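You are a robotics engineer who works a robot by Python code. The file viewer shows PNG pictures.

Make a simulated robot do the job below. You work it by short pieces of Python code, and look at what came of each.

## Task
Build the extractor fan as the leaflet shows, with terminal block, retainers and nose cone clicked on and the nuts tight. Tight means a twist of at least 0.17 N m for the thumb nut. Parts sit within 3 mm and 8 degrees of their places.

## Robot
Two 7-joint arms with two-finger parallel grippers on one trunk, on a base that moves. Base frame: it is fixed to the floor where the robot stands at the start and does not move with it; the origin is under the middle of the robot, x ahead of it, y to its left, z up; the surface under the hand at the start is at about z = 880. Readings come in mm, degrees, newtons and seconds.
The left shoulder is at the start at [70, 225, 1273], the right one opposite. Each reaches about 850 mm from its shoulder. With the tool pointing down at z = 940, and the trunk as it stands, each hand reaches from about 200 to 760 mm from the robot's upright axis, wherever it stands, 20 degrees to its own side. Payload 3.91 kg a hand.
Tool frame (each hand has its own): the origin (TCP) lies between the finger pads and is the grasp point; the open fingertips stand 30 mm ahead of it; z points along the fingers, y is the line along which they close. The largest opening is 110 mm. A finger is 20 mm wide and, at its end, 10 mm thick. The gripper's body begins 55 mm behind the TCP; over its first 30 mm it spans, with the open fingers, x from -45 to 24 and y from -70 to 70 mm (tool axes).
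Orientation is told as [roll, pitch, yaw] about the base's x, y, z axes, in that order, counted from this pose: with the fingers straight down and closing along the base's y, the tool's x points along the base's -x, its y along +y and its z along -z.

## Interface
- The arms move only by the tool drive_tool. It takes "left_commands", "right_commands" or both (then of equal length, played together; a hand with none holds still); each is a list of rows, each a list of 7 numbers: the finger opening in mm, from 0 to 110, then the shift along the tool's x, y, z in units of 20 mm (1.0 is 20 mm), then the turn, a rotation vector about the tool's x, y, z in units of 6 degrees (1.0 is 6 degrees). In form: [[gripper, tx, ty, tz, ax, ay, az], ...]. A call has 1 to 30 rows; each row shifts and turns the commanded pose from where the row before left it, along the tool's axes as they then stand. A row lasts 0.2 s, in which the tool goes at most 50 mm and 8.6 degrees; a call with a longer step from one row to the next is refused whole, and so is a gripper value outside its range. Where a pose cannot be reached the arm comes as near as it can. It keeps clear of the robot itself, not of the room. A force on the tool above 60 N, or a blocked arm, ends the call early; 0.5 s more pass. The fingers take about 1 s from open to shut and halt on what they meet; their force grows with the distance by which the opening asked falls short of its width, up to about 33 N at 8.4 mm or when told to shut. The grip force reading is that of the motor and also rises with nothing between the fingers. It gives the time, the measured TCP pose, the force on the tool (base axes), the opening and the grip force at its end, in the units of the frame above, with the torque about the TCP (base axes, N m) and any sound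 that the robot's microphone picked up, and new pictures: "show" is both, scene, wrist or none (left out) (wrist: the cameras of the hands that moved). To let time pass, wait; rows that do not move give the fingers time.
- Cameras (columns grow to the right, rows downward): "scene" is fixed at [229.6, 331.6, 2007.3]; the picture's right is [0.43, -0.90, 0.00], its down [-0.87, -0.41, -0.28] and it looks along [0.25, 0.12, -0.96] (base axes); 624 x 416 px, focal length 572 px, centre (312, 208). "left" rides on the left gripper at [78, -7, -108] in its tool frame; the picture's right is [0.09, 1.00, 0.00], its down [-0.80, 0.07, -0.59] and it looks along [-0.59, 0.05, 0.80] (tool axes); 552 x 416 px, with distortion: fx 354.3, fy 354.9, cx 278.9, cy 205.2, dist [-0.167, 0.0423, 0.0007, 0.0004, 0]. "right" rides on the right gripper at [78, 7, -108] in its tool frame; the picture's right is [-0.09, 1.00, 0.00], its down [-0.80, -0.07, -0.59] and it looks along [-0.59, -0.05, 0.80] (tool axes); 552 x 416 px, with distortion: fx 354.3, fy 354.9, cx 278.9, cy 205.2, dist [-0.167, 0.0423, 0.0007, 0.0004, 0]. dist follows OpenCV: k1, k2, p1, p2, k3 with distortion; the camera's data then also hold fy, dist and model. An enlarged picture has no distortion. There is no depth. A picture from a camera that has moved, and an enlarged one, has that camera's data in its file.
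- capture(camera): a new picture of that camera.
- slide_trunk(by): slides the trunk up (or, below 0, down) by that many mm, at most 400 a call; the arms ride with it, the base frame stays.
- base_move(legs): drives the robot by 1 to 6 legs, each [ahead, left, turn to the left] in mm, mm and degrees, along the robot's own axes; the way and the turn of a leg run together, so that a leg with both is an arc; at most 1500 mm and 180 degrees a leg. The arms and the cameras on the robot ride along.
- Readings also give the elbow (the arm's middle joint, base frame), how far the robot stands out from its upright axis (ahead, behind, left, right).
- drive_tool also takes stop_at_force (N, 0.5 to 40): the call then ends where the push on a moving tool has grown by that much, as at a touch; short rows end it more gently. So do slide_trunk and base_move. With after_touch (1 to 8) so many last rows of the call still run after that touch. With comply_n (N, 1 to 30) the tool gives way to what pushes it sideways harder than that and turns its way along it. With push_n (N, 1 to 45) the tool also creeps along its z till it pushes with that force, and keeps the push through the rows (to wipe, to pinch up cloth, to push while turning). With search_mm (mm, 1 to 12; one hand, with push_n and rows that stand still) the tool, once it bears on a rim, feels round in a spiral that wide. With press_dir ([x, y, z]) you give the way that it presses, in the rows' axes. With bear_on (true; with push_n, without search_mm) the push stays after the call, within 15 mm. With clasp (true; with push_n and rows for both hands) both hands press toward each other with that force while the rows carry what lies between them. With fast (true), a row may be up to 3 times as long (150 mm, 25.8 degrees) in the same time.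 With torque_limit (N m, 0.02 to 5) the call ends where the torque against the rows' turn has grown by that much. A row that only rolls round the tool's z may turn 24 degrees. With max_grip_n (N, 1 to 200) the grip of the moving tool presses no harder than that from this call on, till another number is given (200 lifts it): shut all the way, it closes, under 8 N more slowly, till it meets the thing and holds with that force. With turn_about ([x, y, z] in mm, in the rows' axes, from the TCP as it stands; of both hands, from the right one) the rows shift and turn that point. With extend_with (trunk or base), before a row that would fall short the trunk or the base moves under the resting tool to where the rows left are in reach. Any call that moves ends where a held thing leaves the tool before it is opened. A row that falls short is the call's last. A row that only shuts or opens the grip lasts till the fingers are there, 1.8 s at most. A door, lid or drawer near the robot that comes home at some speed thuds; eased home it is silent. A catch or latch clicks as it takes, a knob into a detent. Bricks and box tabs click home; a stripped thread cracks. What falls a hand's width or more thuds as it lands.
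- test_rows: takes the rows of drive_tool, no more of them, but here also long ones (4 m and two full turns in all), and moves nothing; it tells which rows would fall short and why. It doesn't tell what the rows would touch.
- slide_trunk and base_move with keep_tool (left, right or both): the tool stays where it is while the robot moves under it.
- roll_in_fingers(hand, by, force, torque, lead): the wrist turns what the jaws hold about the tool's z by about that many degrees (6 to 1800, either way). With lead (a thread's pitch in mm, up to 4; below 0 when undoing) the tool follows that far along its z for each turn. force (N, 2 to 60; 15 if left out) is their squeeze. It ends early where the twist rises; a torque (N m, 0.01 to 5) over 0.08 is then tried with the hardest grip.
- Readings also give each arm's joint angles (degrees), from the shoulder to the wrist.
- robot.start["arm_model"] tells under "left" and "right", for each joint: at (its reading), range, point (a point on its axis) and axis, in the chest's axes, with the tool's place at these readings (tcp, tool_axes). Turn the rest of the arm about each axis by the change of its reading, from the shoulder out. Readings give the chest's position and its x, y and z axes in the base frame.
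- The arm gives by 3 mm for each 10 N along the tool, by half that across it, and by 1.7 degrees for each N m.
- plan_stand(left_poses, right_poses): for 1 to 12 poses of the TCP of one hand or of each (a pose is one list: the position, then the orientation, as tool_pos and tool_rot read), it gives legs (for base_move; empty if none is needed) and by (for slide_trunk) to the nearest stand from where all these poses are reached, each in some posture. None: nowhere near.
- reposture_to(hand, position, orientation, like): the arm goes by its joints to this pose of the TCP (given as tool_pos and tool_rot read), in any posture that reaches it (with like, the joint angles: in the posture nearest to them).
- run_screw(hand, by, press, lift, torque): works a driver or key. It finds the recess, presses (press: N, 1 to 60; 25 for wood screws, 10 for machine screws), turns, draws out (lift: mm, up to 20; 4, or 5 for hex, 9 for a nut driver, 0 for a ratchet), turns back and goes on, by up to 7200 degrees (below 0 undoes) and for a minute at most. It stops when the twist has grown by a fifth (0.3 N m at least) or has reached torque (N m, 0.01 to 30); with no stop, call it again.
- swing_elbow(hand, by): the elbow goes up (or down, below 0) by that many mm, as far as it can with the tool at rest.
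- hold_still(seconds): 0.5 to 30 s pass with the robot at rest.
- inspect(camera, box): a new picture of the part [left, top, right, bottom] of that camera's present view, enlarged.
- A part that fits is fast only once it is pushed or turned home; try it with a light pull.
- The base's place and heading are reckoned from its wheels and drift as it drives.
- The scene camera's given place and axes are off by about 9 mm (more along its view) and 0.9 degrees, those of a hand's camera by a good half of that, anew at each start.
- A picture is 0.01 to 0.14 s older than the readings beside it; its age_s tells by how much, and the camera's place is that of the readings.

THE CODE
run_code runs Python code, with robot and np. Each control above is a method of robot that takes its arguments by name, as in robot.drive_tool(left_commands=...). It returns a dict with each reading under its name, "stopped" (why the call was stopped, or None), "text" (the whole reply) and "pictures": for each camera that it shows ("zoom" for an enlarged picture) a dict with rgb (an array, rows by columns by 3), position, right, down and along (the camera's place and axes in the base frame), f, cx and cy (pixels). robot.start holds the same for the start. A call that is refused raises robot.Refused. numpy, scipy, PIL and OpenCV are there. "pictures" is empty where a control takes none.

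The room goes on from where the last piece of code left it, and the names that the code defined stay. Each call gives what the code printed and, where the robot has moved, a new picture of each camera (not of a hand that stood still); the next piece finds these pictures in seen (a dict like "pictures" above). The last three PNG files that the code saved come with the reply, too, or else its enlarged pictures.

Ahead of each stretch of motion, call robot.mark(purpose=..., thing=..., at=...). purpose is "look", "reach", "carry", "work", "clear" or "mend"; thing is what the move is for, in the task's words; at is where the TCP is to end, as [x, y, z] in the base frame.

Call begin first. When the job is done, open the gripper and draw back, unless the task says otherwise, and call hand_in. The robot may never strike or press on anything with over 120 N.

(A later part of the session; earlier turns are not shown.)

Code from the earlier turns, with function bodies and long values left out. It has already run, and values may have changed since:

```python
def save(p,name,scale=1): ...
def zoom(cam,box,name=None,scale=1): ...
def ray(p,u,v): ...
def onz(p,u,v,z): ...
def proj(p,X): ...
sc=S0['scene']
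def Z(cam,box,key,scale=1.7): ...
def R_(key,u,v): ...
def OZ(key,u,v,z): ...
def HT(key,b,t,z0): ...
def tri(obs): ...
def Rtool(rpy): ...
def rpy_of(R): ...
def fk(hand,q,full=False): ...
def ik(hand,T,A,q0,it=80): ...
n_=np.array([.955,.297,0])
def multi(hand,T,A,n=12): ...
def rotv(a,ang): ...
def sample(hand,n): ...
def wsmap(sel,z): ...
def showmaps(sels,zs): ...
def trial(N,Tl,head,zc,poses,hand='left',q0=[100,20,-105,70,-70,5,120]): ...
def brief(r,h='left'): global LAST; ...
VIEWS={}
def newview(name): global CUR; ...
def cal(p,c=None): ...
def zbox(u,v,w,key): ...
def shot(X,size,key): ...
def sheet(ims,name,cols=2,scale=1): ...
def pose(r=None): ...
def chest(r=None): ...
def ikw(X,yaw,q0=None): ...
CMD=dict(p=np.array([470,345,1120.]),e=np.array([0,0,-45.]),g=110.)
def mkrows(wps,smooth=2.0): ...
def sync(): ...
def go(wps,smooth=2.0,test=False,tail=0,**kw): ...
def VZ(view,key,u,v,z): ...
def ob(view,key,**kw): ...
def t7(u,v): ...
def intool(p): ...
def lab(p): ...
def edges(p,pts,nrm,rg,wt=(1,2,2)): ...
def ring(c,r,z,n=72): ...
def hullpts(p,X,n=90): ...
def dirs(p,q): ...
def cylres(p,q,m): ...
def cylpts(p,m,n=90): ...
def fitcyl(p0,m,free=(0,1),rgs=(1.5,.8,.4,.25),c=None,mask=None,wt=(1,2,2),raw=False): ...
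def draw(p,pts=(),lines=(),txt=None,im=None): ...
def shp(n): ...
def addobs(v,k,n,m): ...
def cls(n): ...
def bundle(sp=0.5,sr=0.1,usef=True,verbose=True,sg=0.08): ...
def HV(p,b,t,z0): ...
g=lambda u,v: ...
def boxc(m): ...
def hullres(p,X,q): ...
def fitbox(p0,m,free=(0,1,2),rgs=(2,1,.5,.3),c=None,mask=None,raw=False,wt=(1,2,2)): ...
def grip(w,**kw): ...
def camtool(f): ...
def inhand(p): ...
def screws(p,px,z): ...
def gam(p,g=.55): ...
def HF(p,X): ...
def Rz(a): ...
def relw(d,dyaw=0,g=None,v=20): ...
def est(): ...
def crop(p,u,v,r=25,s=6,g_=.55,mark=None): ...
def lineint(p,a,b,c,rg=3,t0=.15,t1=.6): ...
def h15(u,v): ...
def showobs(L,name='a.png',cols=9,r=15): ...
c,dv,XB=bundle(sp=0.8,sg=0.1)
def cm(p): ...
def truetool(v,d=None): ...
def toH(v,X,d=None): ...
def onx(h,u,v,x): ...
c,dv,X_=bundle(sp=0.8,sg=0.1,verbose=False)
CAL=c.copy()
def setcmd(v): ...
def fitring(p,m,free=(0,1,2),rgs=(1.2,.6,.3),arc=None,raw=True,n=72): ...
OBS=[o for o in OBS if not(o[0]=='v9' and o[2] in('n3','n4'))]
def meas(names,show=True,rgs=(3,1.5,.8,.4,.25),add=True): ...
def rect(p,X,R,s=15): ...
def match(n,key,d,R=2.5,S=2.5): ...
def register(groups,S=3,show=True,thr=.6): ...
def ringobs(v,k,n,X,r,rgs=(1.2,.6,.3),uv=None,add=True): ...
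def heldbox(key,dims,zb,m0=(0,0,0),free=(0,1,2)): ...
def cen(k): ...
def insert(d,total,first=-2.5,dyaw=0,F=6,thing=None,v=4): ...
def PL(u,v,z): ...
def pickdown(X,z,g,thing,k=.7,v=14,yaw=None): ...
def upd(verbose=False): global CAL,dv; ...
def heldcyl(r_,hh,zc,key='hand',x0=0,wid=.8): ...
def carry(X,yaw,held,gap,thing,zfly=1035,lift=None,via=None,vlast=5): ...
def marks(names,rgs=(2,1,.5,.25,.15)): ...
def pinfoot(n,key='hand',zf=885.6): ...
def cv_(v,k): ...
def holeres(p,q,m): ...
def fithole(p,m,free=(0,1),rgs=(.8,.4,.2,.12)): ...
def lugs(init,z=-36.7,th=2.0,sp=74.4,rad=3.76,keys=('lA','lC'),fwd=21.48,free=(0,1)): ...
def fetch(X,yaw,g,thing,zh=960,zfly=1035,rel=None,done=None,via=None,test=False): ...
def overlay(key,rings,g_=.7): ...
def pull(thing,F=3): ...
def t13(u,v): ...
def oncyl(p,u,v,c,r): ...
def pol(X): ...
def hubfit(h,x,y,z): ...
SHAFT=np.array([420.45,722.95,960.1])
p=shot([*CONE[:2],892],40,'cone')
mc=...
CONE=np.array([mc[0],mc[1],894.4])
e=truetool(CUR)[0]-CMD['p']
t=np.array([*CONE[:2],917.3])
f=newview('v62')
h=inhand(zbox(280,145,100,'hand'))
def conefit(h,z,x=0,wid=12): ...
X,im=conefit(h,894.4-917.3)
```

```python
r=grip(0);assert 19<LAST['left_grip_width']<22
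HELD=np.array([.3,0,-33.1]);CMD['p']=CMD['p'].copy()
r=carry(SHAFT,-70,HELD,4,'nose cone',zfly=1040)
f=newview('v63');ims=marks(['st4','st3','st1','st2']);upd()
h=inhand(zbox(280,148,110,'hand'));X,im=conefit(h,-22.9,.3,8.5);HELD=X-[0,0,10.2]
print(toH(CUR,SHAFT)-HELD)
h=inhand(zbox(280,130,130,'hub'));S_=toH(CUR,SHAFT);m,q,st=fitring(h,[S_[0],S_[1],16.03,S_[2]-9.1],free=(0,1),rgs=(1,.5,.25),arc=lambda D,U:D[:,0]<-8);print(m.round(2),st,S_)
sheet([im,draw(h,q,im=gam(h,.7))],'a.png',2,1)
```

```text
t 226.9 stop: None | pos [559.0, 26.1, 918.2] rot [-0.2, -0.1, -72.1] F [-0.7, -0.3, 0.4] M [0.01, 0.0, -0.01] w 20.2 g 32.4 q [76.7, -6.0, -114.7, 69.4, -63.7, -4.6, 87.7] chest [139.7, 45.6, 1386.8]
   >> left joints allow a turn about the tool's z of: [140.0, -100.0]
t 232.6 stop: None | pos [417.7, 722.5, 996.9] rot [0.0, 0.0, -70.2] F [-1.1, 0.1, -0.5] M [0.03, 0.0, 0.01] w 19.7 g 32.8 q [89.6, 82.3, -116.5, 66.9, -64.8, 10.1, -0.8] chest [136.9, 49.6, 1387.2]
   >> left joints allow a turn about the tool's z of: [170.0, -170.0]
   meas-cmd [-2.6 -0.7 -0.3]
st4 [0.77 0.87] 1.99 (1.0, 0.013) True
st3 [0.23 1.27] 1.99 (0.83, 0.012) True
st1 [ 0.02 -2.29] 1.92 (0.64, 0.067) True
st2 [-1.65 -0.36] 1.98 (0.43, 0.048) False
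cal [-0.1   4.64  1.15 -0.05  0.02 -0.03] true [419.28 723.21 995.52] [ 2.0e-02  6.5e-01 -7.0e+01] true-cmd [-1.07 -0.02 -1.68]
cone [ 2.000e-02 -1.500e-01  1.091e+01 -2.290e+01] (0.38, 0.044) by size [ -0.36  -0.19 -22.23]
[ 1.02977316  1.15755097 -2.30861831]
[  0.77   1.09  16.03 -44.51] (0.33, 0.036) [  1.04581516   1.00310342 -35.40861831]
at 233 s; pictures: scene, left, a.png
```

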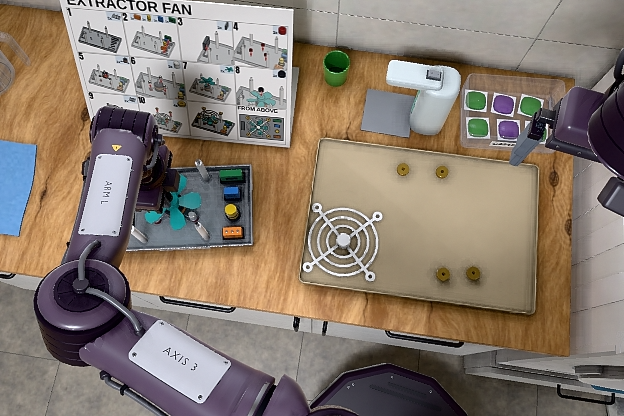

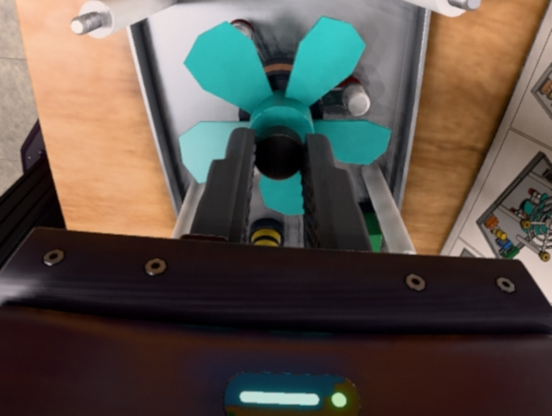

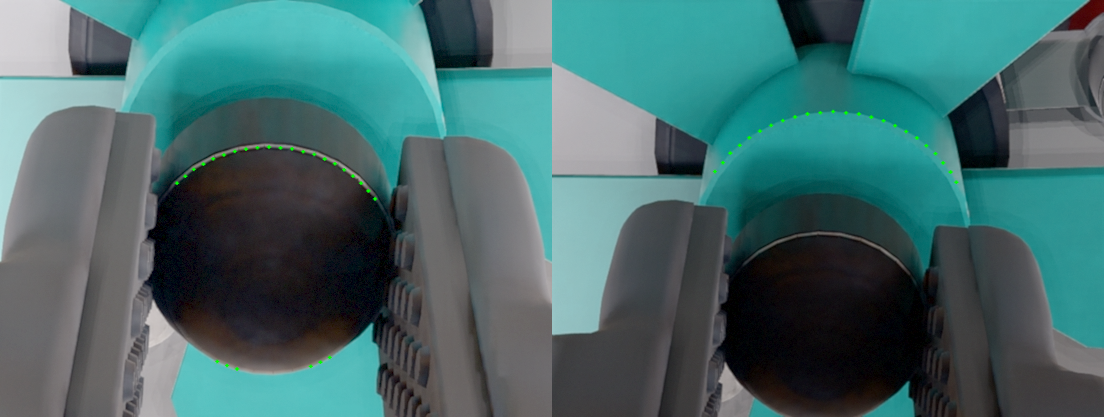

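```python
OBS[:]=[o for o in OBS if not(o[0]==CUR and o[2]=='st1')]
def visible(X):
    f=cal(VIEWS[CUR]['full']);u,v=proj(f,X)
    if not(4<u<548 and 4<v<224+(u-35)*.062): return False
    o,R=truetool(CUR,np.zeros(6));w=LAST['left_grip_width']/2;a=(f['position']-o)@R;b=(np.asarray(X)-o)@R
    P_=a+np.linspace(0,1,300)[:,None]*(b-a)
    return not((np.abs(P_[:,0])<11)&(np.abs(P_[:,1])>w-1)&(np.abs(P_[:,1])<w+np.where(P_[:,2]>-3,16,11))&(P_[:,2]>-31)&(P_[:,2]<56)).any()
_marks=marks
def marks(names,**k): return _marks([n for n in names if visible(XB[n])])
upd();S_=toH(CUR,SHAFT);print(S_-HELD)
m,q,st=fitring(h,[S_[0],S_[1],16.03,S_[2]-9.1],free=(0,1),rgs=(1,.5,.25),arc=lambda D,U:D[:,0]<-8);print(m.round(2),st,S_)
```

```text
cal [ 0.03  4.53  1.13 -0.09 -0.03 -0.04] true [418.89 723.02 997.08] [ 4.000e-02 -1.000e-02 -7.017e+01] true-cmd [-1.46 -0.21 -0.12]
[ 0.57393382  1.57100815 -3.8808472 ]
[  1.34   1.17  16.03 -46.08] (0.33, 0.029) [  0.58997582   1.4165606  -36.9808472 ]
at 233 s; pictures: none, as the robot has not moved
```

```python
r=insert([.7,1.45],-14.8,first=-1.8,thing='nose cone',F=10,v=3)
if 'snap' in r['text']: r=pull('nose cone',1.5)
f=newview('v64');print(camtool(f))
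sheet([gam(zbox(280,145,130,'hand'),.7)],'b.png',1,.8)
```

```text
t 234.3 stop: None | pos [419.8, 722.9, 986.0] rot [-0.1, 0.0, -70.1] F [-1.0, 1.3, 6.8] M [-0.04, 0.1, 0.0] w 19.7 g 33.5 q [87.4, 80.6, -116.9, 65.1, -62.5, 11.5, -0.2] chest [135.9, 48.8, 1387.4]
   >> left joints allow a turn about the tool's z of: [170.0, -170.0]
   >> heard: snap
   meas-cmd [-0.7  0.   3.7]
t 235.3 stop: None | pos [420.0, 723.1, 986.0] rot [-0.1, 0.0, -70.2] F [-0.2, -0.1, -1.5] M [-0.03, 0.07, -0.01] w 19.7 g 33.3 q [87.6, 80.9, -116.8, 65.5, -62.9, 11.2, -0.2] chest [136.8, 50.0, 1387.3]
   >> left joints allow a turn about the tool's z of: [170.0, -170.0]
   meas-cmd [-0.5  0.2 -0.2]
(array([420.3986443 , 722.81865169, 985.42429579]), array([-1.75884473e-01,  3.71812377e-02, -7.02442372e+01]))
at 235 s; pictures: scene, left, b.png
```

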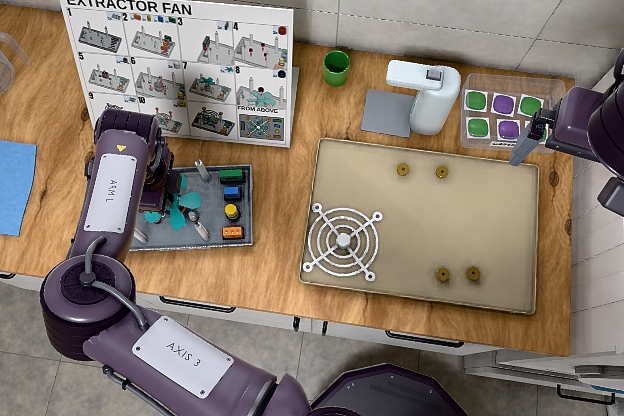

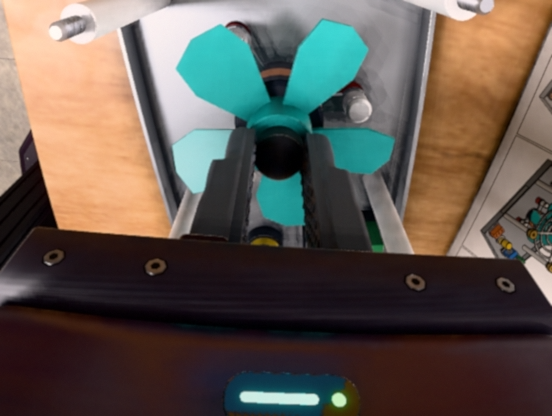

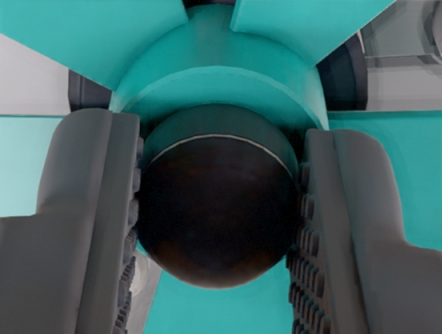

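```python
GK=(XB['gA']+XB['gD'])/2;d=XB['gD']-XB['gA'];gy=np.degrees(np.arctan2(d[1],d[0]))-90;print(GK,gy,np.linalg.norm(d))
CMD['p'][:2]=[420.2,723]
r=fetch(GK,gy,38,'guard',zh=962,rel=28,done='nose cone')
f=newview('v65');meas(['gA','gD','gB','n1','n3'],show=False);upd()
p=shot([*GK[:2],893],48,'knob');w=cv_(CUR,'knob')
m,q,st=fitcyl(w,[*GK[:2],13,885,900],free=(0,1,2,4),raw=True,rgs=(3,1.5,.7,.35,.2));print(m.round(2),st)
sheet([draw(w,q),VIEWS[CUR]['z']['gA']],'a.png',2,1)
```

```text
[503.91091675 389.55983253 886.64803685] -28.238984429191923 175.2391869223991
t 236.2 stop: None | pos [421.5, 723.8, 987.0] rot [0.0, -0.1, -70.2] F [-0.7, -0.6, 0.4] M [0.02, 0.01, -0.02] w 27.7 g 0.0 q [87.6, 81.0, -116.7, 65.5, -62.8, 11.2, -0.3] chest [137.2, 49.8, 1387.4]
   >> left joints allow a turn about the tool's z of: [170.0, -170.0]
t 239.5 stop: None | pos [504.7, 389.3, 963.6] rot [-0.3, -0.2, -28.6] F [-0.1, 0.3, 0.6] M [-0.02, 0.02, 0.02] w 38.4 g 0.1 q [83.2, 60.4, -112.4, 104.7, -63.0, -10.2, 96.4] chest [138.8, 48.4, 1386.1]
   >> left joints allow a turn about the tool's z of: [270.0, -80.0]
   meas-cmd [ 0.8 -0.3  1.6]
gA [-0.18  0.45] 9.94 -0.0 (np.float64(0.89), 0.038)
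gD [-0.01  0.09] 9.64 1.13 (np.float64(0.71), 0.064)
gB [-0.15  0.21] 9.96 2.78 (np.float64(0.89), 0.018)
n1 [-2.24  0.43] 12.87 7.23 (np.float64(0.22), 0.057)
n3 [ 0.45 -1.85] 12.43 7.74 (np.float64(0.26), 0.064)
cal [ 0.05  4.5   1.13 -0.11 -0.03 -0.05] true [505.04 390.18 964.69] [ -0.31  -0.31 -28.64] true-cmd [1.13 0.62 2.69]
[503.5  389.79  13.9  885.   900.64] (np.float64(0.91), 0.038)
at 240 s; pictures: scene, left, a.png
```

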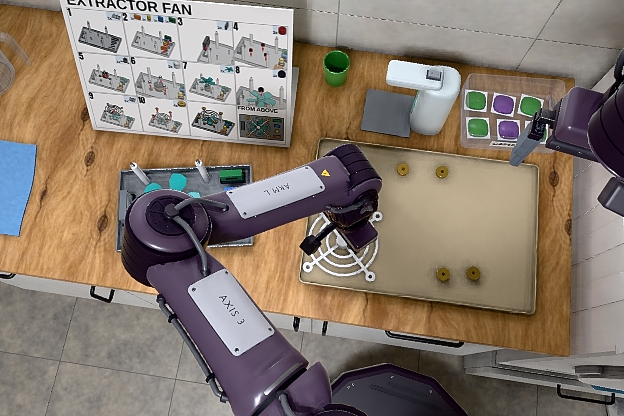

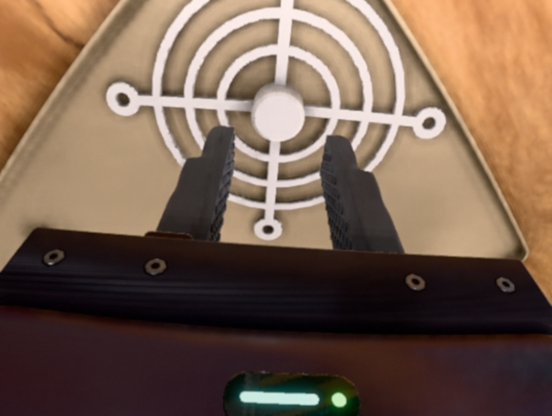

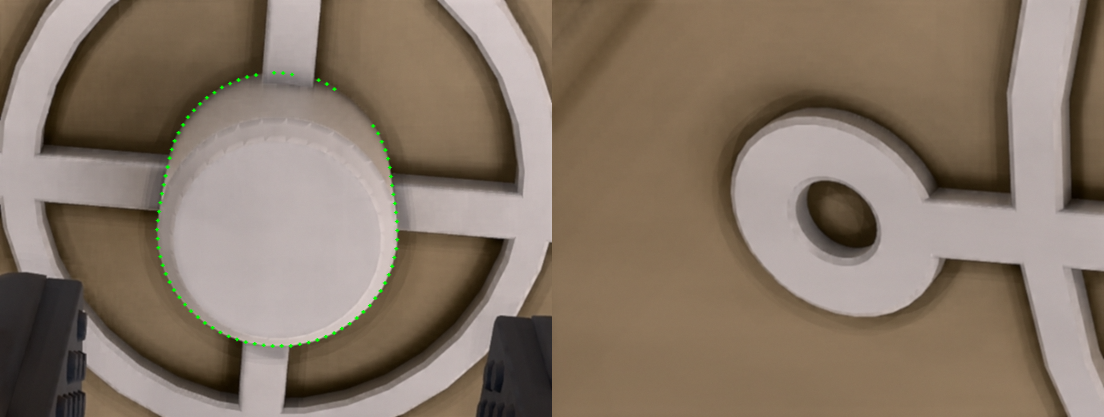

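```python
e=truetool(CUR)[0]-CMD['p'];t=np.array([503.7,389.7,921.])
robot.mark(purpose='reach',thing='guard',at=t.tolist())
r=go([(t-.8*e+[0,0,10],gy+.3,37,14),(t-.8*e,None,37,6)]);r=grip(0)
f=newview('v66')
def eyes(z=-34.8,init=((0,-87.6),(0,87.6)),th=2.8):
    out=[];ims=[]
    for k,X in zip(('eA','eD'),init):
        u,v=proj(inhand(VIEWS[CUR]['full']),[X[0],X[1],z]);h=inhand(zbox(u,v,70,k));best=None
        for dx in(-1.5,0,1.5):
            for dy in(-1.5,0,1.5):
                m,q,st=fithole(h,[X[0]+dx,X[1]+dy,3.76,z-th/2,z+th/2],rgs=(1.2,.6,.3,.15))
                if best is None or st[0]-3*st[1]>best[0]: best=(st[0]-3*st[1],m)
        m,q,st=fithole(h,best[1],free=(0,1,2,3),rgs=(.2,.12));print(k,m.round(2),st);out.append([m[0],m[1],(m[3]+m[4])/2]);ims.append(draw(h,q,im=gam(h,.75)))
    out=np.array(out);out[1]=h['position']+(out[1]-h['position'])*(out[0,2]-h['position'][2])/(out[1,2]-h['position'][2])
    out=h['position']+(out-h['position'])*175.25/np.linalg.norm(out[0]-out[1]);d=out[1]-out[0];yaw=np.degrees(np.arctan2(-d[0],d[1]))
    print('eyes',out.round(2).tolist(),'centre',out.mean(0).round(2),'yaw',round(yaw,2));return out,yaw,ims
EY,ey,ims=eyes();sheet(ims,'a.png',2,.7)
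print(np.linalg.norm(XB['st1']-XB['st3']),np.linalg.norm(XB['st2']-XB['st4']))
```

```text
t 241.4 stop: None | pos [503.5, 387.8, 919.7] rot [0.0, 0.1, -27.8] F [0.7, 0.2, 0.6] M [-0.02, -0.01, -0.02] w 37.0 g 0.0 q [77.4, 57.2, -113.4, 99.6, -57.2, -12.3, 94.8] chest [138.8, 48.4, 1386.1]
   >> left joints allow a turn about the tool's z of: [270.0, -80.0]
   meas-cmd [ 0.7 -1.4  0.8]
t 242.2 stop: None | pos [503.9, 388.2, 919.7] rot [0.0, 0.1, -27.8] F [0.6, 0.5, 0.6] M [0.01, 0.0, -0.03] w 26.7 g 32.4 q [77.4, 57.2, -113.4, 99.4, -57.2, -12.1, 94.8] chest [138.8, 48.4, 1386.1]
   >> left joints allow a turn about the tool's z of: [270.0, -80.0]
eA [ -0.25 -87.43   3.85 -36.17 -33.4 ] (1.0, 0.008)
eD [  0.73  87.51   3.86 -36.17 -33.4 ] (1.0, 0.012)
eyes [[-0.12, -87.57, -35.04], [0.86, 87.68, -35.04]] centre [  0.37   0.05 -35.04] yaw -0.32
175.49508755384977 175.6922219175603
at 242 s; pictures: scene, left, a.png
```

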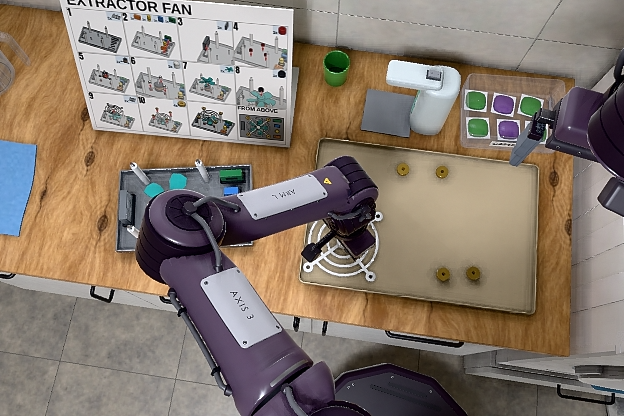

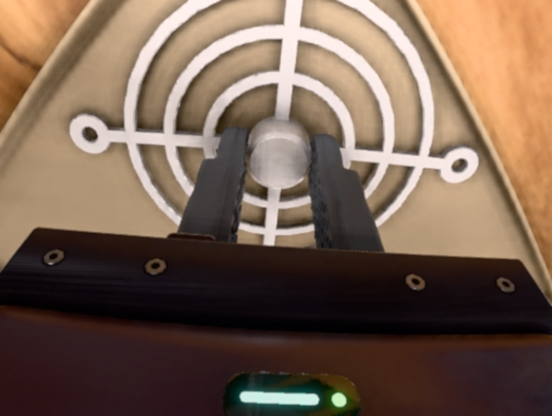

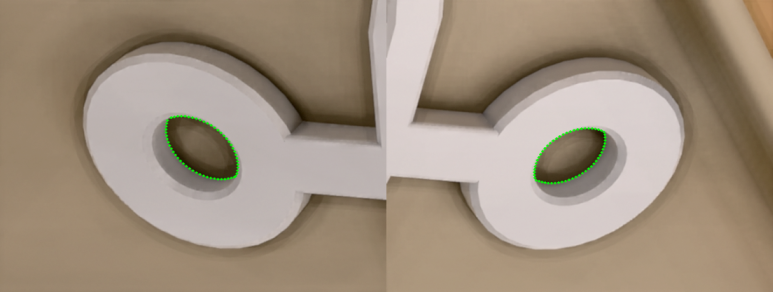

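```python
SC=np.mean([XB['st%d'%i] for i in(1,2,3,4)],0);d=XB['st3']-XB['st1'];sy=np.degrees(np.arctan2(d[1],d[0]))-90;print(SC,sy)
HELD=np.array([.37,.05,-37.0]);tgt=SC-Rz(sy)@HELD+[0,0,5];p=CMD['p'].copy()
robot.mark(purpose='carry',thing='guard',at=tgt.tolist())
r=go([([*p[:2],975],None,0,22),([490,445,1058],-24,0,36),([*tgt[:2],1056],sy+.3,0,36),(tgt+[0,0,8],None,0,12),(tgt,None,0,5)],smooth=2.5)
f=newview('v67')
EY,ey,ims=eyes(z=-35.04,init=EY[:,:2])
o=[zbox(97,128,80,'sA'),zbox(452,156,80,'sD')];sheet([gam(i,.8) for i in o],'a.png',2,1.3)
ims=marks(['oo1','oo2','oo3']);upd();print(toH(CUR,[XB['st1'],XB['st3']]))
```

```text
[420.10123811 723.75744584 991.23846379] -16.826103632745173
t 246.3 stop: None | pos [419.8, 724.9, 1033.6] rot [-0.2, -0.2, -16.6] F [0.4, -0.7, 0.2] M [-0.01, 0.0, -0.01] w 26.7 g 32.8 q [87.5, 84.7, -105.9, 67.6, -72.6, 6.9, 49.9] chest [137.9, 48.8, 1390.8]
   >> left joints allow a turn about the tool's z of: [220.0, -120.0]
   meas-cmd [0.1 1.1 0.4]
eA [-7.000e-02 -8.761e+01  3.890e+00 -3.651e+01 -3.364e+01] (0.95, 0.015)
eD [  2.78  90.08   3.96 -37.33 -33.64] (0.61, 0.02)
eyes [[-0.97, -86.61, -33.29], [1.63, 88.62, -33.29]] centre [  0.33   1.01 -33.29] yaw -0.85
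oo1 [-2.73 -2.33] 2.86 (0.51, 0.048) False
oo2 [0.74 1.97] 2.87 (0.31, 0.057) False
oo3 [ 0.92 -0.63] 3.3 (0.22, 0.023) False
no marks
cal [ 0.05  4.5   1.13 -0.11 -0.03 -0.05] true [ 420.62  724.19 1035.33] [ -0.24  -0.19 -16.61] true-cmd [0.88 0.37 2.09]
[[ -0.80849955 -88.05621704 -44.54890415]
 [ -0.15739757  87.43528925 -43.63583815]]
at 246 s; pictures: scene, left, a.png
```

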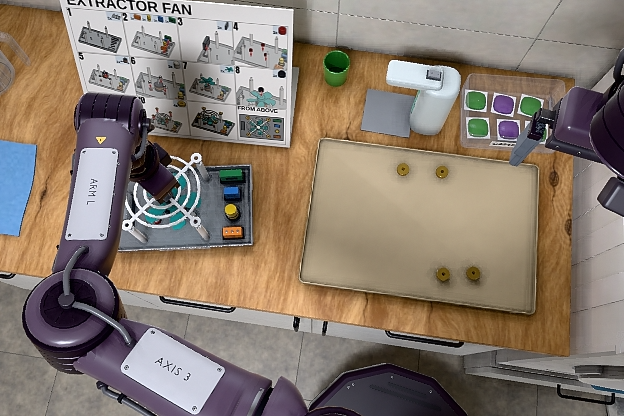

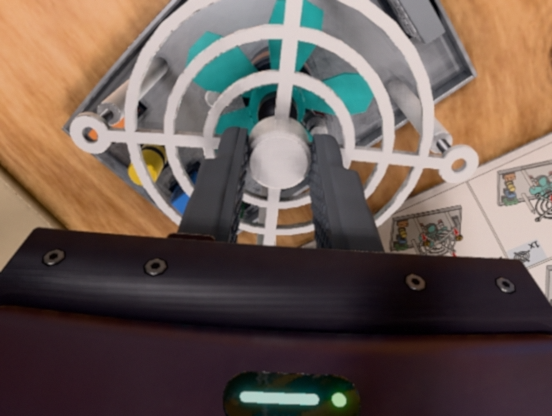

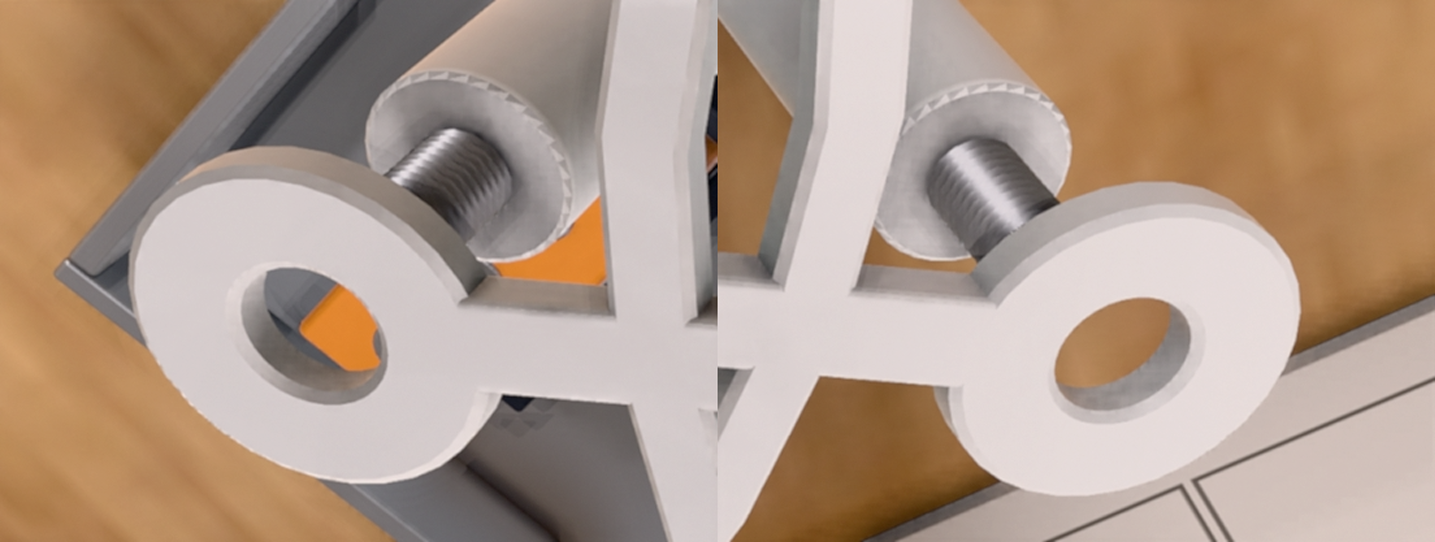

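```python
EY=np.array([[-.12,-87.57,-35.04],[.86,87.68,-35.04]]);ims=[];PT=[]
for k,uv,sgn in(('sA',(468,168),-1),('sD',(972,171),1)):
    h=inhand(VIEWS[CUR]['z'][k]);z=-57.5;X=onz(h,*t13(*uv),z)
    m,q,st=fitring(h,[X[0],X[1],6.9,z],rgs=(.7,.35,.2));print(k,m.round(2),st);PT.append([m[0],m[1],z]);ims.append(draw(h,q,im=gam(h,.9)))
PT=np.array(PT);PT=h['position']+(PT-h['position'])*175.25/np.linalg.norm(PT[0]-PT[1]);print(PT.round(2),(PT-EY).round(2))
h=inhand(VIEWS[CUR]['z']['eD']);m,q,st=fithole(h,[.86,87.68,3.86,-36.44,-33.64],rgs=(.3,.15));print(m.round(2),st)
sheet([i[20:260,200:480] for i in ims[:1]]+[i[20:260,60:340] for i in ims[1:]],'a.png',2,2)
```

```text
sA [ -0.42 -88.09   6.47 -57.5 ] (0.62, 0.032)
sD [  0.78  87.61   6.48 -57.5 ] (0.53, 0.038)
[[ -0.61 -87.88 -57.07]
 [  0.59  87.37 -57.07]] [[ -0.49  -0.31 -22.03]
 [ -0.27  -0.31 -22.03]]
[  0.87  87.65   3.86 -36.44 -33.64] (1.0, 0.016)
at 246 s; pictures: a.png
```

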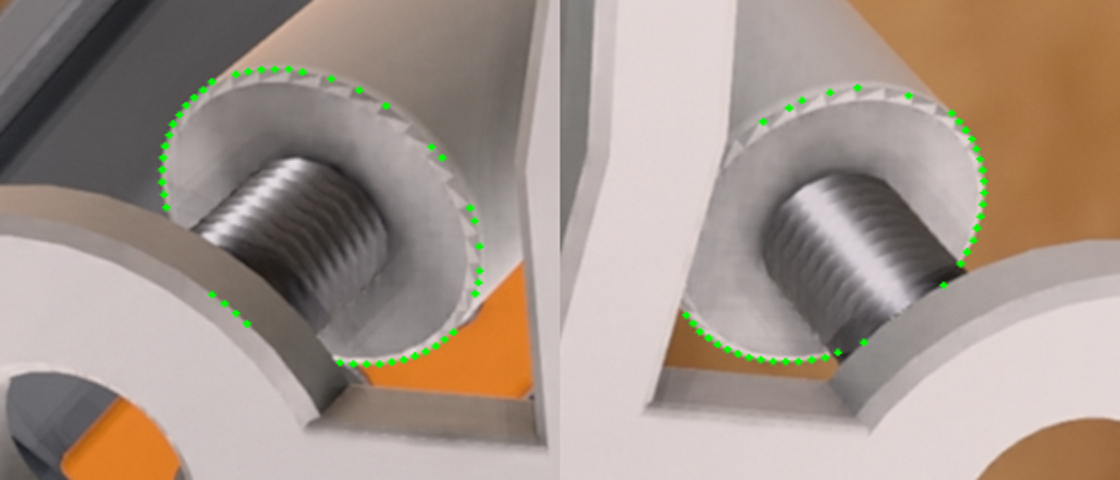

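```python
dv[CUR]=np.zeros(6)
r=insert([-.35,-.25],-22,first=-3,thing='guard',F=6,v=3.5)
f=newview('v68');print(camtool(f))
o=[zbox(90,135,80,'sA'),zbox(459,163,80,'sD')]
p=zoom('scene',[112,145,262,255]);sheet([gam(i,.8) for i in o]+[p],'a.png',3,.9)
```

```text
t 248.9 stop: stopped in row 9 (left hand): the force on the tool changed by as much as was asked; the commanded pose now lies on the row's line, as far along as the tool got | pos [420.2, 726.3, 1015.2] rot [0.0, -0.1, -16.5] F [-0.8, -0.6, 0.7] M [0.14, -0.01, 0.05] w 26.7 g 32.9 q [84.4, 83.4, -106.8, 66.6, -68.8, 8.1, 50.8] chest [137.7, 48.4, 1390.8]
   >> left joints allow a turn about the tool's z of: [220.0, -120.0]
   >> stopped in row 9 (left hand): the force on the tool changed by as much as was asked; the commanded pose now lies on the row's line, as far along as the tool got
(array([ 419.79037409,  725.26001017, 1015.00414329]), array([ -0.05601188,  -0.22603793, -16.57619401]))
at 249 s; pictures: scene, left, a.png
```

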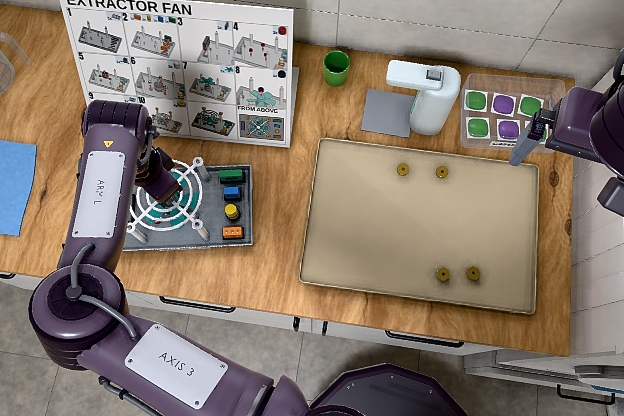

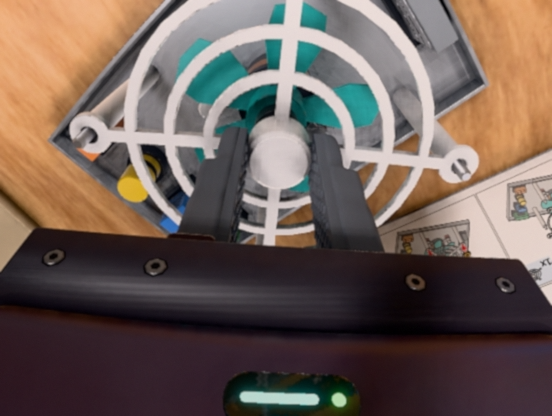

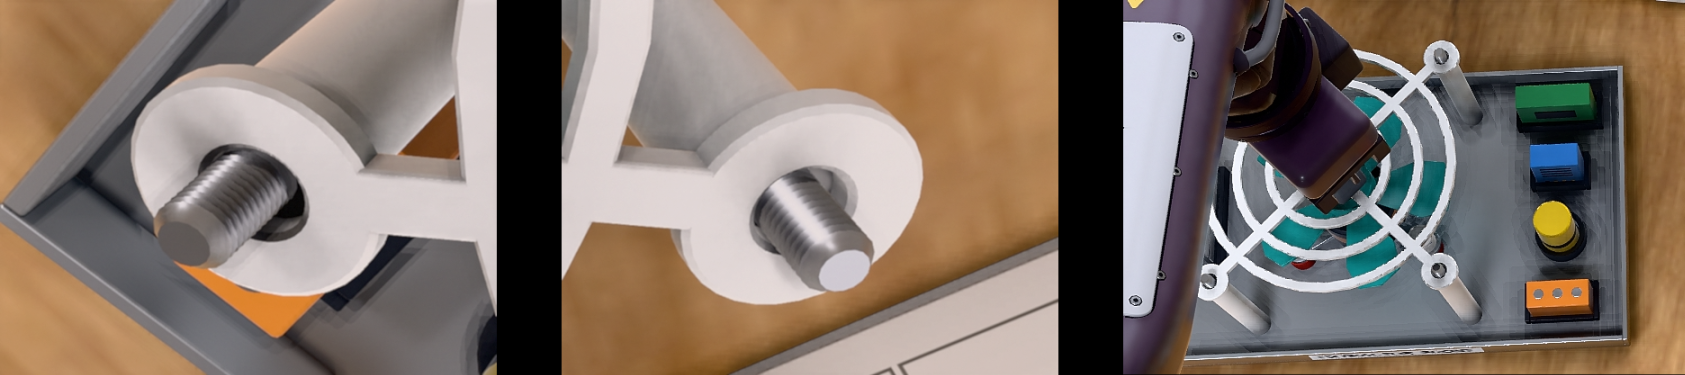

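```python
ringobs(CUR,'sA','st1',XB['st1'],1.97,(.3,.15),(184/.9,244/.9));ringobs(CUR,'sD','st3',XB['st3'],1.97,(.3,.15),(845/.9-624,270/.9));upd()
o,R=truetool(CUR);EW=o+EY@R.T;print(EW.round(2),XB['st1'].round(2),XB['st3'].round(2))
ims=[]
for k,E in zip(('sA','sD'),EW):
    w=cv_(CUR,k);m,q,st=fitcyl(w,[E[0],E[1],9.95,E[2]-1.4,E[2]+1.4],free=(0,1,2,3),raw=True,rgs=(.6,.3,.15));print(m.round(2),st)
# leaflet: two points seen by scene and by the first hand view
f0=cal(VIEWS['v0']['full'],CAL+dv['v0'])
for a,b in[((290,147),(297,178)),((93,130),(523,157)),((238,98),(372,224)),((240,106),(369,215))]:
    o1,d1=ray(sc,*a);X,e=tri([(o1+[20.5,7,0],d1),ray(f0,*b)]);print(X.round(),round(X@n_),e)
zbox(90,135,80,'sA');p=zoom('right',[470,60,552,230]);sheet([p,zoom('scene',[255,0,335,160])],'a.png',2)
```

```text
v68 st1 [394.58 639.83   1.97 991.15] (0.99, 0.024)
v68 st3 [445.87 808.42   2.   991.32] (1.0, 0.012)
cal [ 0.06  4.49  1.12 -0.11 -0.03 -0.05] true [ 420.02  724.97 1014.52] [ -0.09  -0.23 -16.53] true-cmd [-0.18 -1.33 -0.68]
[[395.1  640.96 979.63]
 [445.91 808.68 979.34]] [394.73 639.83 991.17] [445.59 807.84 991.34]
[395.05 640.99   9.98 978.28 981.03] (np.float64(0.8), 0.025)
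[445.99 808.72   9.99 977.92 980.74] (np.float64(0.86), 0.023)
[642. 578. 881.] 785 [0.34, 0.34]
[493. 965. 896.] 758 [0.85, 0.85]
[668. 712. 946.] 849 [5.99, 5.99]
[658. 705. 935.] 837 [6.45, 6.45]
at 249 s; pictures: a.png
```

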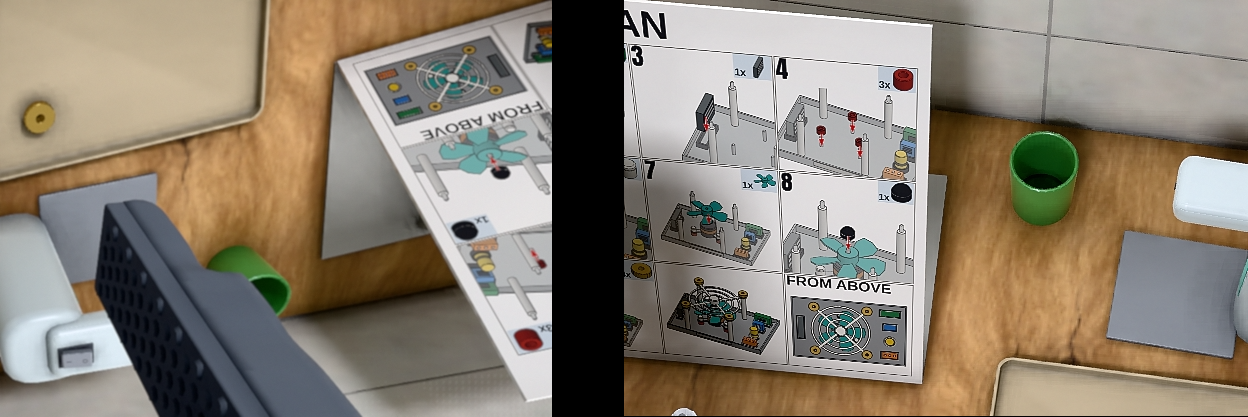

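```python
pr=zoom('right',[470,60,552,230]);o1,d1=ray(sc,293,9);X,e=tri([(o1+[20.5,7,0],d1),ray(pr,526,401)]);print(X.round(),round(X@n_),e)
EC=np.array([420.5,724.85,979.5]);EYE={'st1':np.array([395.05,641.0,979.5]),'st3':np.array([446.0,808.7,979.5]),'st2':EC+Rz(-16.9)@[87.6,0,0],'st4':EC-Rz(-16.9)@[87.6,0,0]}
CMD['p']=truetool(CUR)[0].copy()
r=fetch(XB['n1'],0,38,'thumb nut',zh=960,zfly=1045,rel=36,done='guard')
f=newview('v69');meas(['n1','n2','n3','n4'],show=False) ;upd();print(toH(CUR,XB['n1']))
def nutfit(h,x,y,z):
    "hole rim on the nut's top face; z = height of that face"
    best=None
    for dx in np.arange(-2,2.1,1):
        for dy in np.arange(-2,2.1,1):
            try: m,q,st=fitring(h,[x+dx,y+dy,3.9,z],free=(0,1),rgs=(.6,.3,.15))
            except Exception: continue
            if len(q)>5 and(best is None or st[0]-3*st[1]>best[0]): best=(st[0]-3*st[1],m)
    m,q,st=fitring(h,best[1],rgs=(.2,.12));print('nut',m.round(2),st);return m,q
X=toH(CUR,XB['n1']);h=inhand(VIEWS[CUR]['z']['n1']);m,q=nutfit(h,X[0],X[1],X[2]+4);sheet([draw(h,q,im=gam(h,.8))],'a.png',1,1.3)
```

```text
[ 784.  630. 1147.] 935 [0.52, 0.52]
t 249.7 stop: None | pos [419.9, 726.1, 1014.7] rot [-0.1, -0.1, -16.5] F [-0.2, 0.3, -0.2] M [-0.01, 0.0, 0.01] w 35.6 g 0.1 q [84.4, 83.4, -106.8, 66.7, -68.8, 8.1, 50.9] chest [138.0, 48.7, 1390.8]
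   >> left joints allow a turn about the tool's z of: [220.0, -120.0]
t 254.0 stop: None | pos [523.8, 185.0, 959.5] rot [0.0, -0.2, -0.2] F [0.0, 0.0, -0.1] M [-0.02, 0.02, 0.0] w 37.9 g 0.0 q [75.0, 28.4, -103.2, 99.4, -71.7, -16.7, 152.2] chest [138.5, 46.8, 1390.1]
   >> left joints allow a turn about the tool's z of: [340.0, -20.0]
   meas-cmd [-2.4 -0.7 -0.5]
n1 [-0.5  -0.38] 12.46 7.81 (np.float64(0.82), 0.046)
n2 [-0.56 -0.54] 12.24 8.18 (np.float64(0.52), 0.064)
n3 [-0.36 -1.57] 12.56 7.15 (np.float64(0.28), 0.064)
n4 [-0.77  0.85] 12.43 7.12 (np.float64(0.17), 0.054)
cal [ 0.06  4.5   1.14 -0.11 -0.04 -0.05] true [524.98 184.73 960.  ] [-0.05 -0.24 -0.28] true-cmd [-1.2  -0.99 -0.  ]
[  0.90077597   1.03072473 -67.83065131]
nut [  1.14   1.05   3.98 -63.83] (0.75, 0.024)
at 254 s; pictures: scene, left, a.png
```

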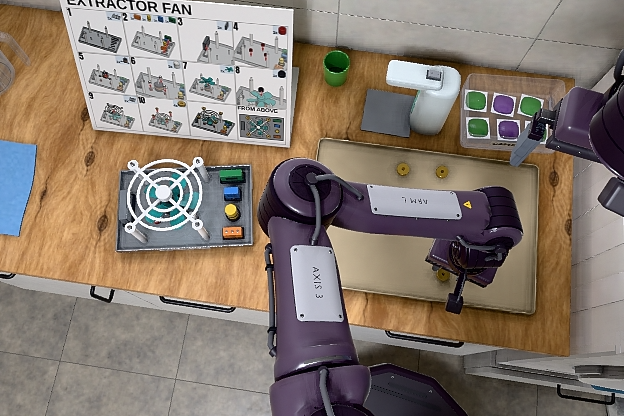

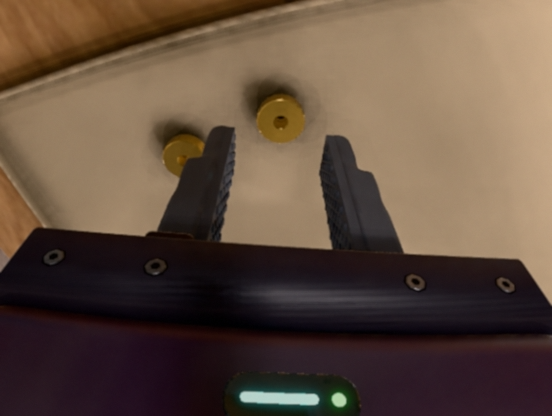

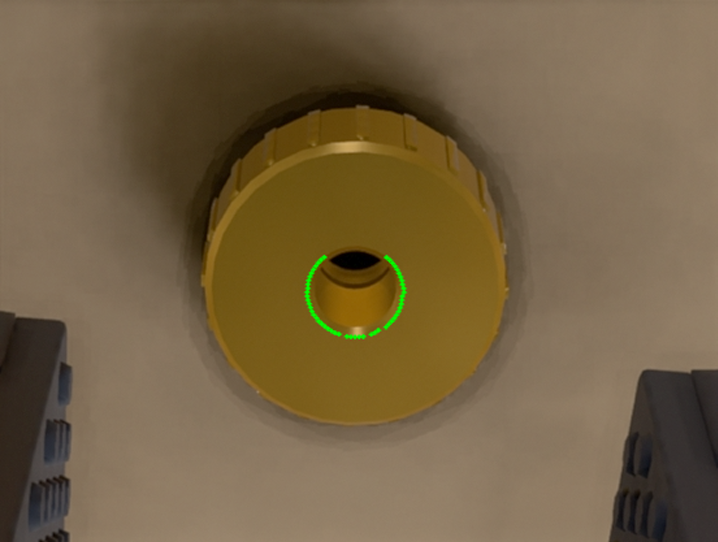

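```python
def downnut(n,z=918.3):
    e=truetool(CUR)[0]-CMD['p'];t=np.array([*XB[n][:2],z]);robot.mark(purpose='reach',thing='thumb nut',at=t.tolist())
    return go([(t-.85*e+[0,0,10],None,35,14),(t-.85*e,None,35,6)])
def nutinhand(zc=-26.2,x0=0,wid=.8):
    zbox(280,150,110,'hand');h=inhand(VIEWS[CUR]['z']['hand'])
    m,im=heldcyl(12.5,7.75,zc,x0=x0,wid=wid);m2,q=nutfit(h,m[0],m[1],zc+4.3);return m,m2,draw(h,q,im=im)
downnut('n1');f=newview('v70');print(camtool(f)[0]);m,m2,im=nutinhand(wid=1.1);sheet([im],'a.png',1,1)
```

```text
t 256.1 stop: None | pos [525.9, 186.5, 919.8] rot [-0.2, 0.0, -0.1] F [0.6, 0.8, -0.5] M [-0.03, -0.01, 0.0] w 34.6 g 0.0 q [70.8, 26.9, -105.1, 93.6, -66.8, -18.6, 147.4] chest [138.5, 46.8, 1390.1]
   >> left joints allow a turn about the tool's z of: [340.0, -30.0]
   meas-cmd [-1.3 -0.   1.5]
[526.49863468 186.27251272 918.86364607]
held [ -0.52  -0.14  12.5  -30.08 -22.32] (np.float64(0.66), 0.079) by size [ -0.22  -0.12 -26.7 ]
nut [ -0.29  -0.15   3.95 -21.9 ] (0.85, 0.009)
at 256 s; pictures: scene, left, a.png
```

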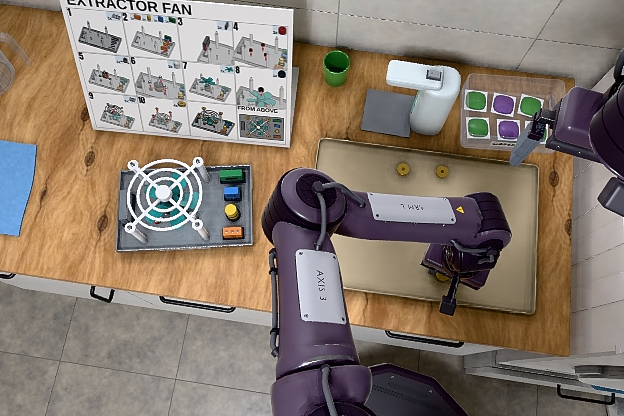

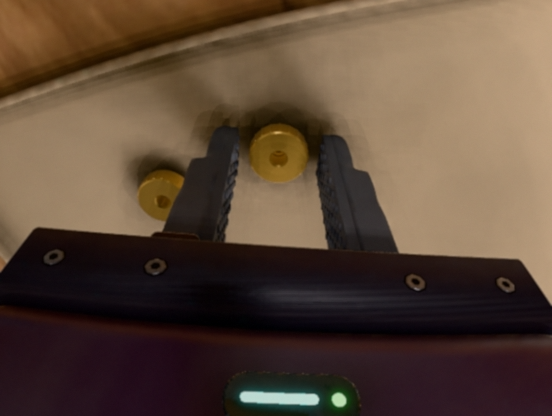

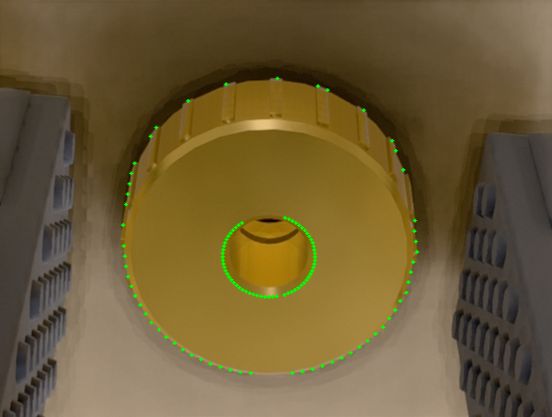

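```python
r=grip(0);assert 22<LAST['left_grip_width']<26
ZC=-26.85;HELD=np.array([-.05,0,ZC-8])
r=carry(XB['st1'],75,HELD,5,'thumb nut',zfly=1055)
f=newview('v71');ims=marks(['oo1','oo2','oo3','st2','st3','st4']);upd()
m,m2,im=nutinhand(ZC)
def eyefit(n):
    E=toH(CUR,EYE[n]);h=inhand(zbox(281,128,100,'eye'));vb=proj(h,E+[-3,0,0])[1]
    m,q,st=fitcyl(h,[E[0],E[1],9.98,E[2]-1.4,E[2]+1.4],raw=True,rgs=(1.2,.6,.3,.15),mask=lambda U:U[:,1]<vb)
    S_=toH(CUR,XB[n]);print('stud by marks',S_.round(2),'by eyelet',(S_[:2]+m[:2]-E[:2]).round(2),st);return S_,draw(h,q,im=gam(h,.9))
S_,im2=eyefit('st1');sheet([im,im2],'a.png',2,1)
```

```text
t 256.9 stop: None | pos [526.3, 186.1, 919.8] rot [-0.3, -0.1, -0.1] F [0.9, 0.8, 1.4] M [-0.04, -0.03, 0.0] w 23.6 g 33.3 q [71.4, 26.7, -106.0, 93.5, -66.0, -18.2, 147.7] chest [138.0, 47.5, 1389.6]
   >> left joints allow a turn about the tool's z of: [340.0, -30.0]
t 260.8 stop: None | pos [394.9, 639.2, 1031.6] rot [0.1, 0.2, 74.8] F [0.3, 0.4, 0.1] M [-0.02, -0.02, -0.02] w 23.6 g 32.5 q [76.0, 94.7, -95.0, 93.3, -70.9, 0.1, 155.8] chest [136.4, 48.8, 1390.6]
   >> left joints allow a turn about the tool's z of: [320.0, -10.0]
   meas-cmd [ 0.2 -0.7  0.6]
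oo1 [ 0.17 -0.12] 2.95 (1.0, 0.022) True
oo2 [ 0.21 -0.04] 2.94 (1.0, 0.028) True
oo3 [ 0.23 -0.01] 2.96 (1.0, 0.03) True
cal [ 0.06  4.5   1.15 -0.11 -0.04 -0.05] true [ 396.25  639.34 1030.48] [-1.000e-02  1.900e-01  7.479e+01] true-cmd [ 1.51 -0.53 -0.53]
held [ -0.56  -0.11  12.5  -30.72 -22.98] (np.float64(0.46), 0.079) by size [ -0.25  -0.05 -27.4 ]
nut [ -0.31  -0.03   3.87 -22.55] (0.76, 0.048)
stud by marks [  0.2    1.59 -39.33] by eyelet [-0.2   1.17] (np.float64(0.42), 0.024)
at 261 s; pictures: scene, left, a.png
```

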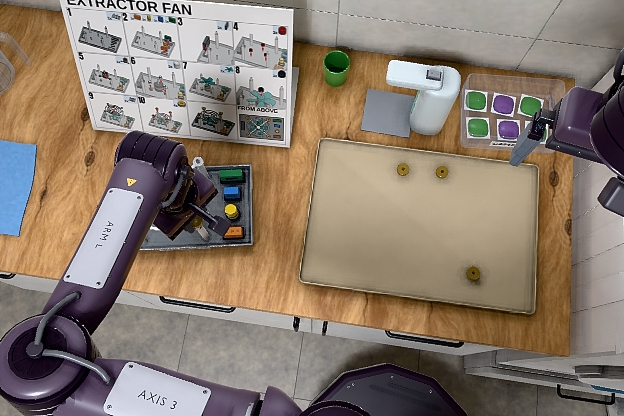

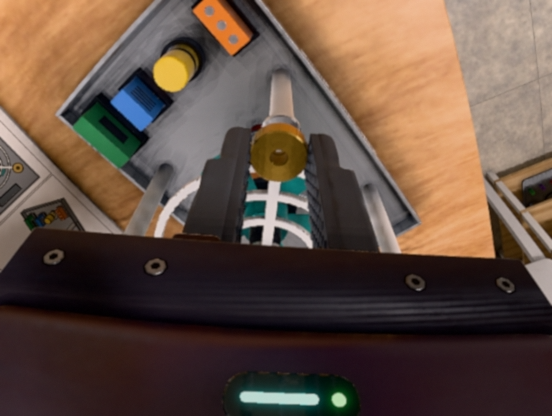

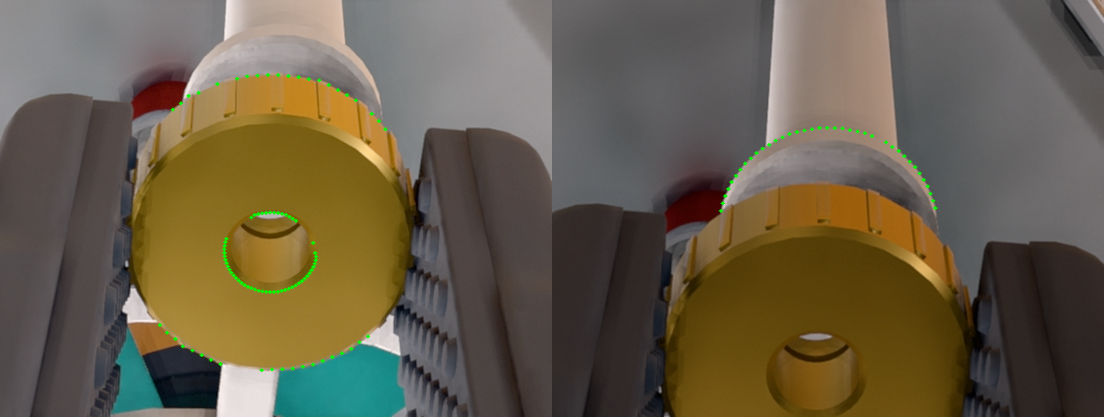

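```python
r=insert([.15,1.35],-14,first=-2,thing='thumb nut',F=4,v=2)
f=newview('v72');ims=marks(['oo1','oo2','oo3']);upd();m,m2,im=nutinhand(ZC);S_,im2=eyefit('st1');sheet([im,im2],'a.png',2,.8)
```

```text
t 262.8 stop: stopped in row 8 (left hand): the force on the tool changed by as much as was asked; the commanded pose now lies on the row's line, as far along as the tool got | pos [393.1, 640.2, 1022.5] rot [0.0, 0.1, 74.8] F [1.6, 0.9, -1.9] M [0.01, -0.04, -0.02] w 23.6 g 33.1 q [74.9, 94.5, -95.7, 93.1, -69.0, 0.0, 155.7] chest [138.0, 49.3, 1390.1]
   >> left joints allow a turn about the tool's z of: [320.0, -10.0]
   >> stopped in row 8 (left hand): the force on the tool changed by as much as was asked; the commanded pose now lies on the row's line, as far along as the tool got
oo1 [-1.3  -0.12] 2.96 (1.0, 0.027) True
oo2 [-1.29 -0.11] 2.97 (1.0, 0.03) True
oo3 [-1.32 -0.12] 2.97 (1.0, 0.032) True
cal [ 0.05  4.51  1.11 -0.11 -0.04 -0.05] true [ 394.96  640.4  1021.52] [-3.000e-02  1.600e-01  7.471e+01] true-cmd [ 1.86  0.2  -0.98]
held [ -0.57  -0.15  12.5  -30.72 -22.98] (np.float64(0.43), 0.074) by size [ -0.27  -0.05 -27.4 ]
nut [ -0.29  -0.08   3.83 -22.55] (0.72, 0.054)
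stud by marks [ -0.54   0.12 -30.35] by eyelet [ 0.44 -0.16] (np.float64(0.29), 0.047)
at 263 s; pictures: scene, left, a.png
```

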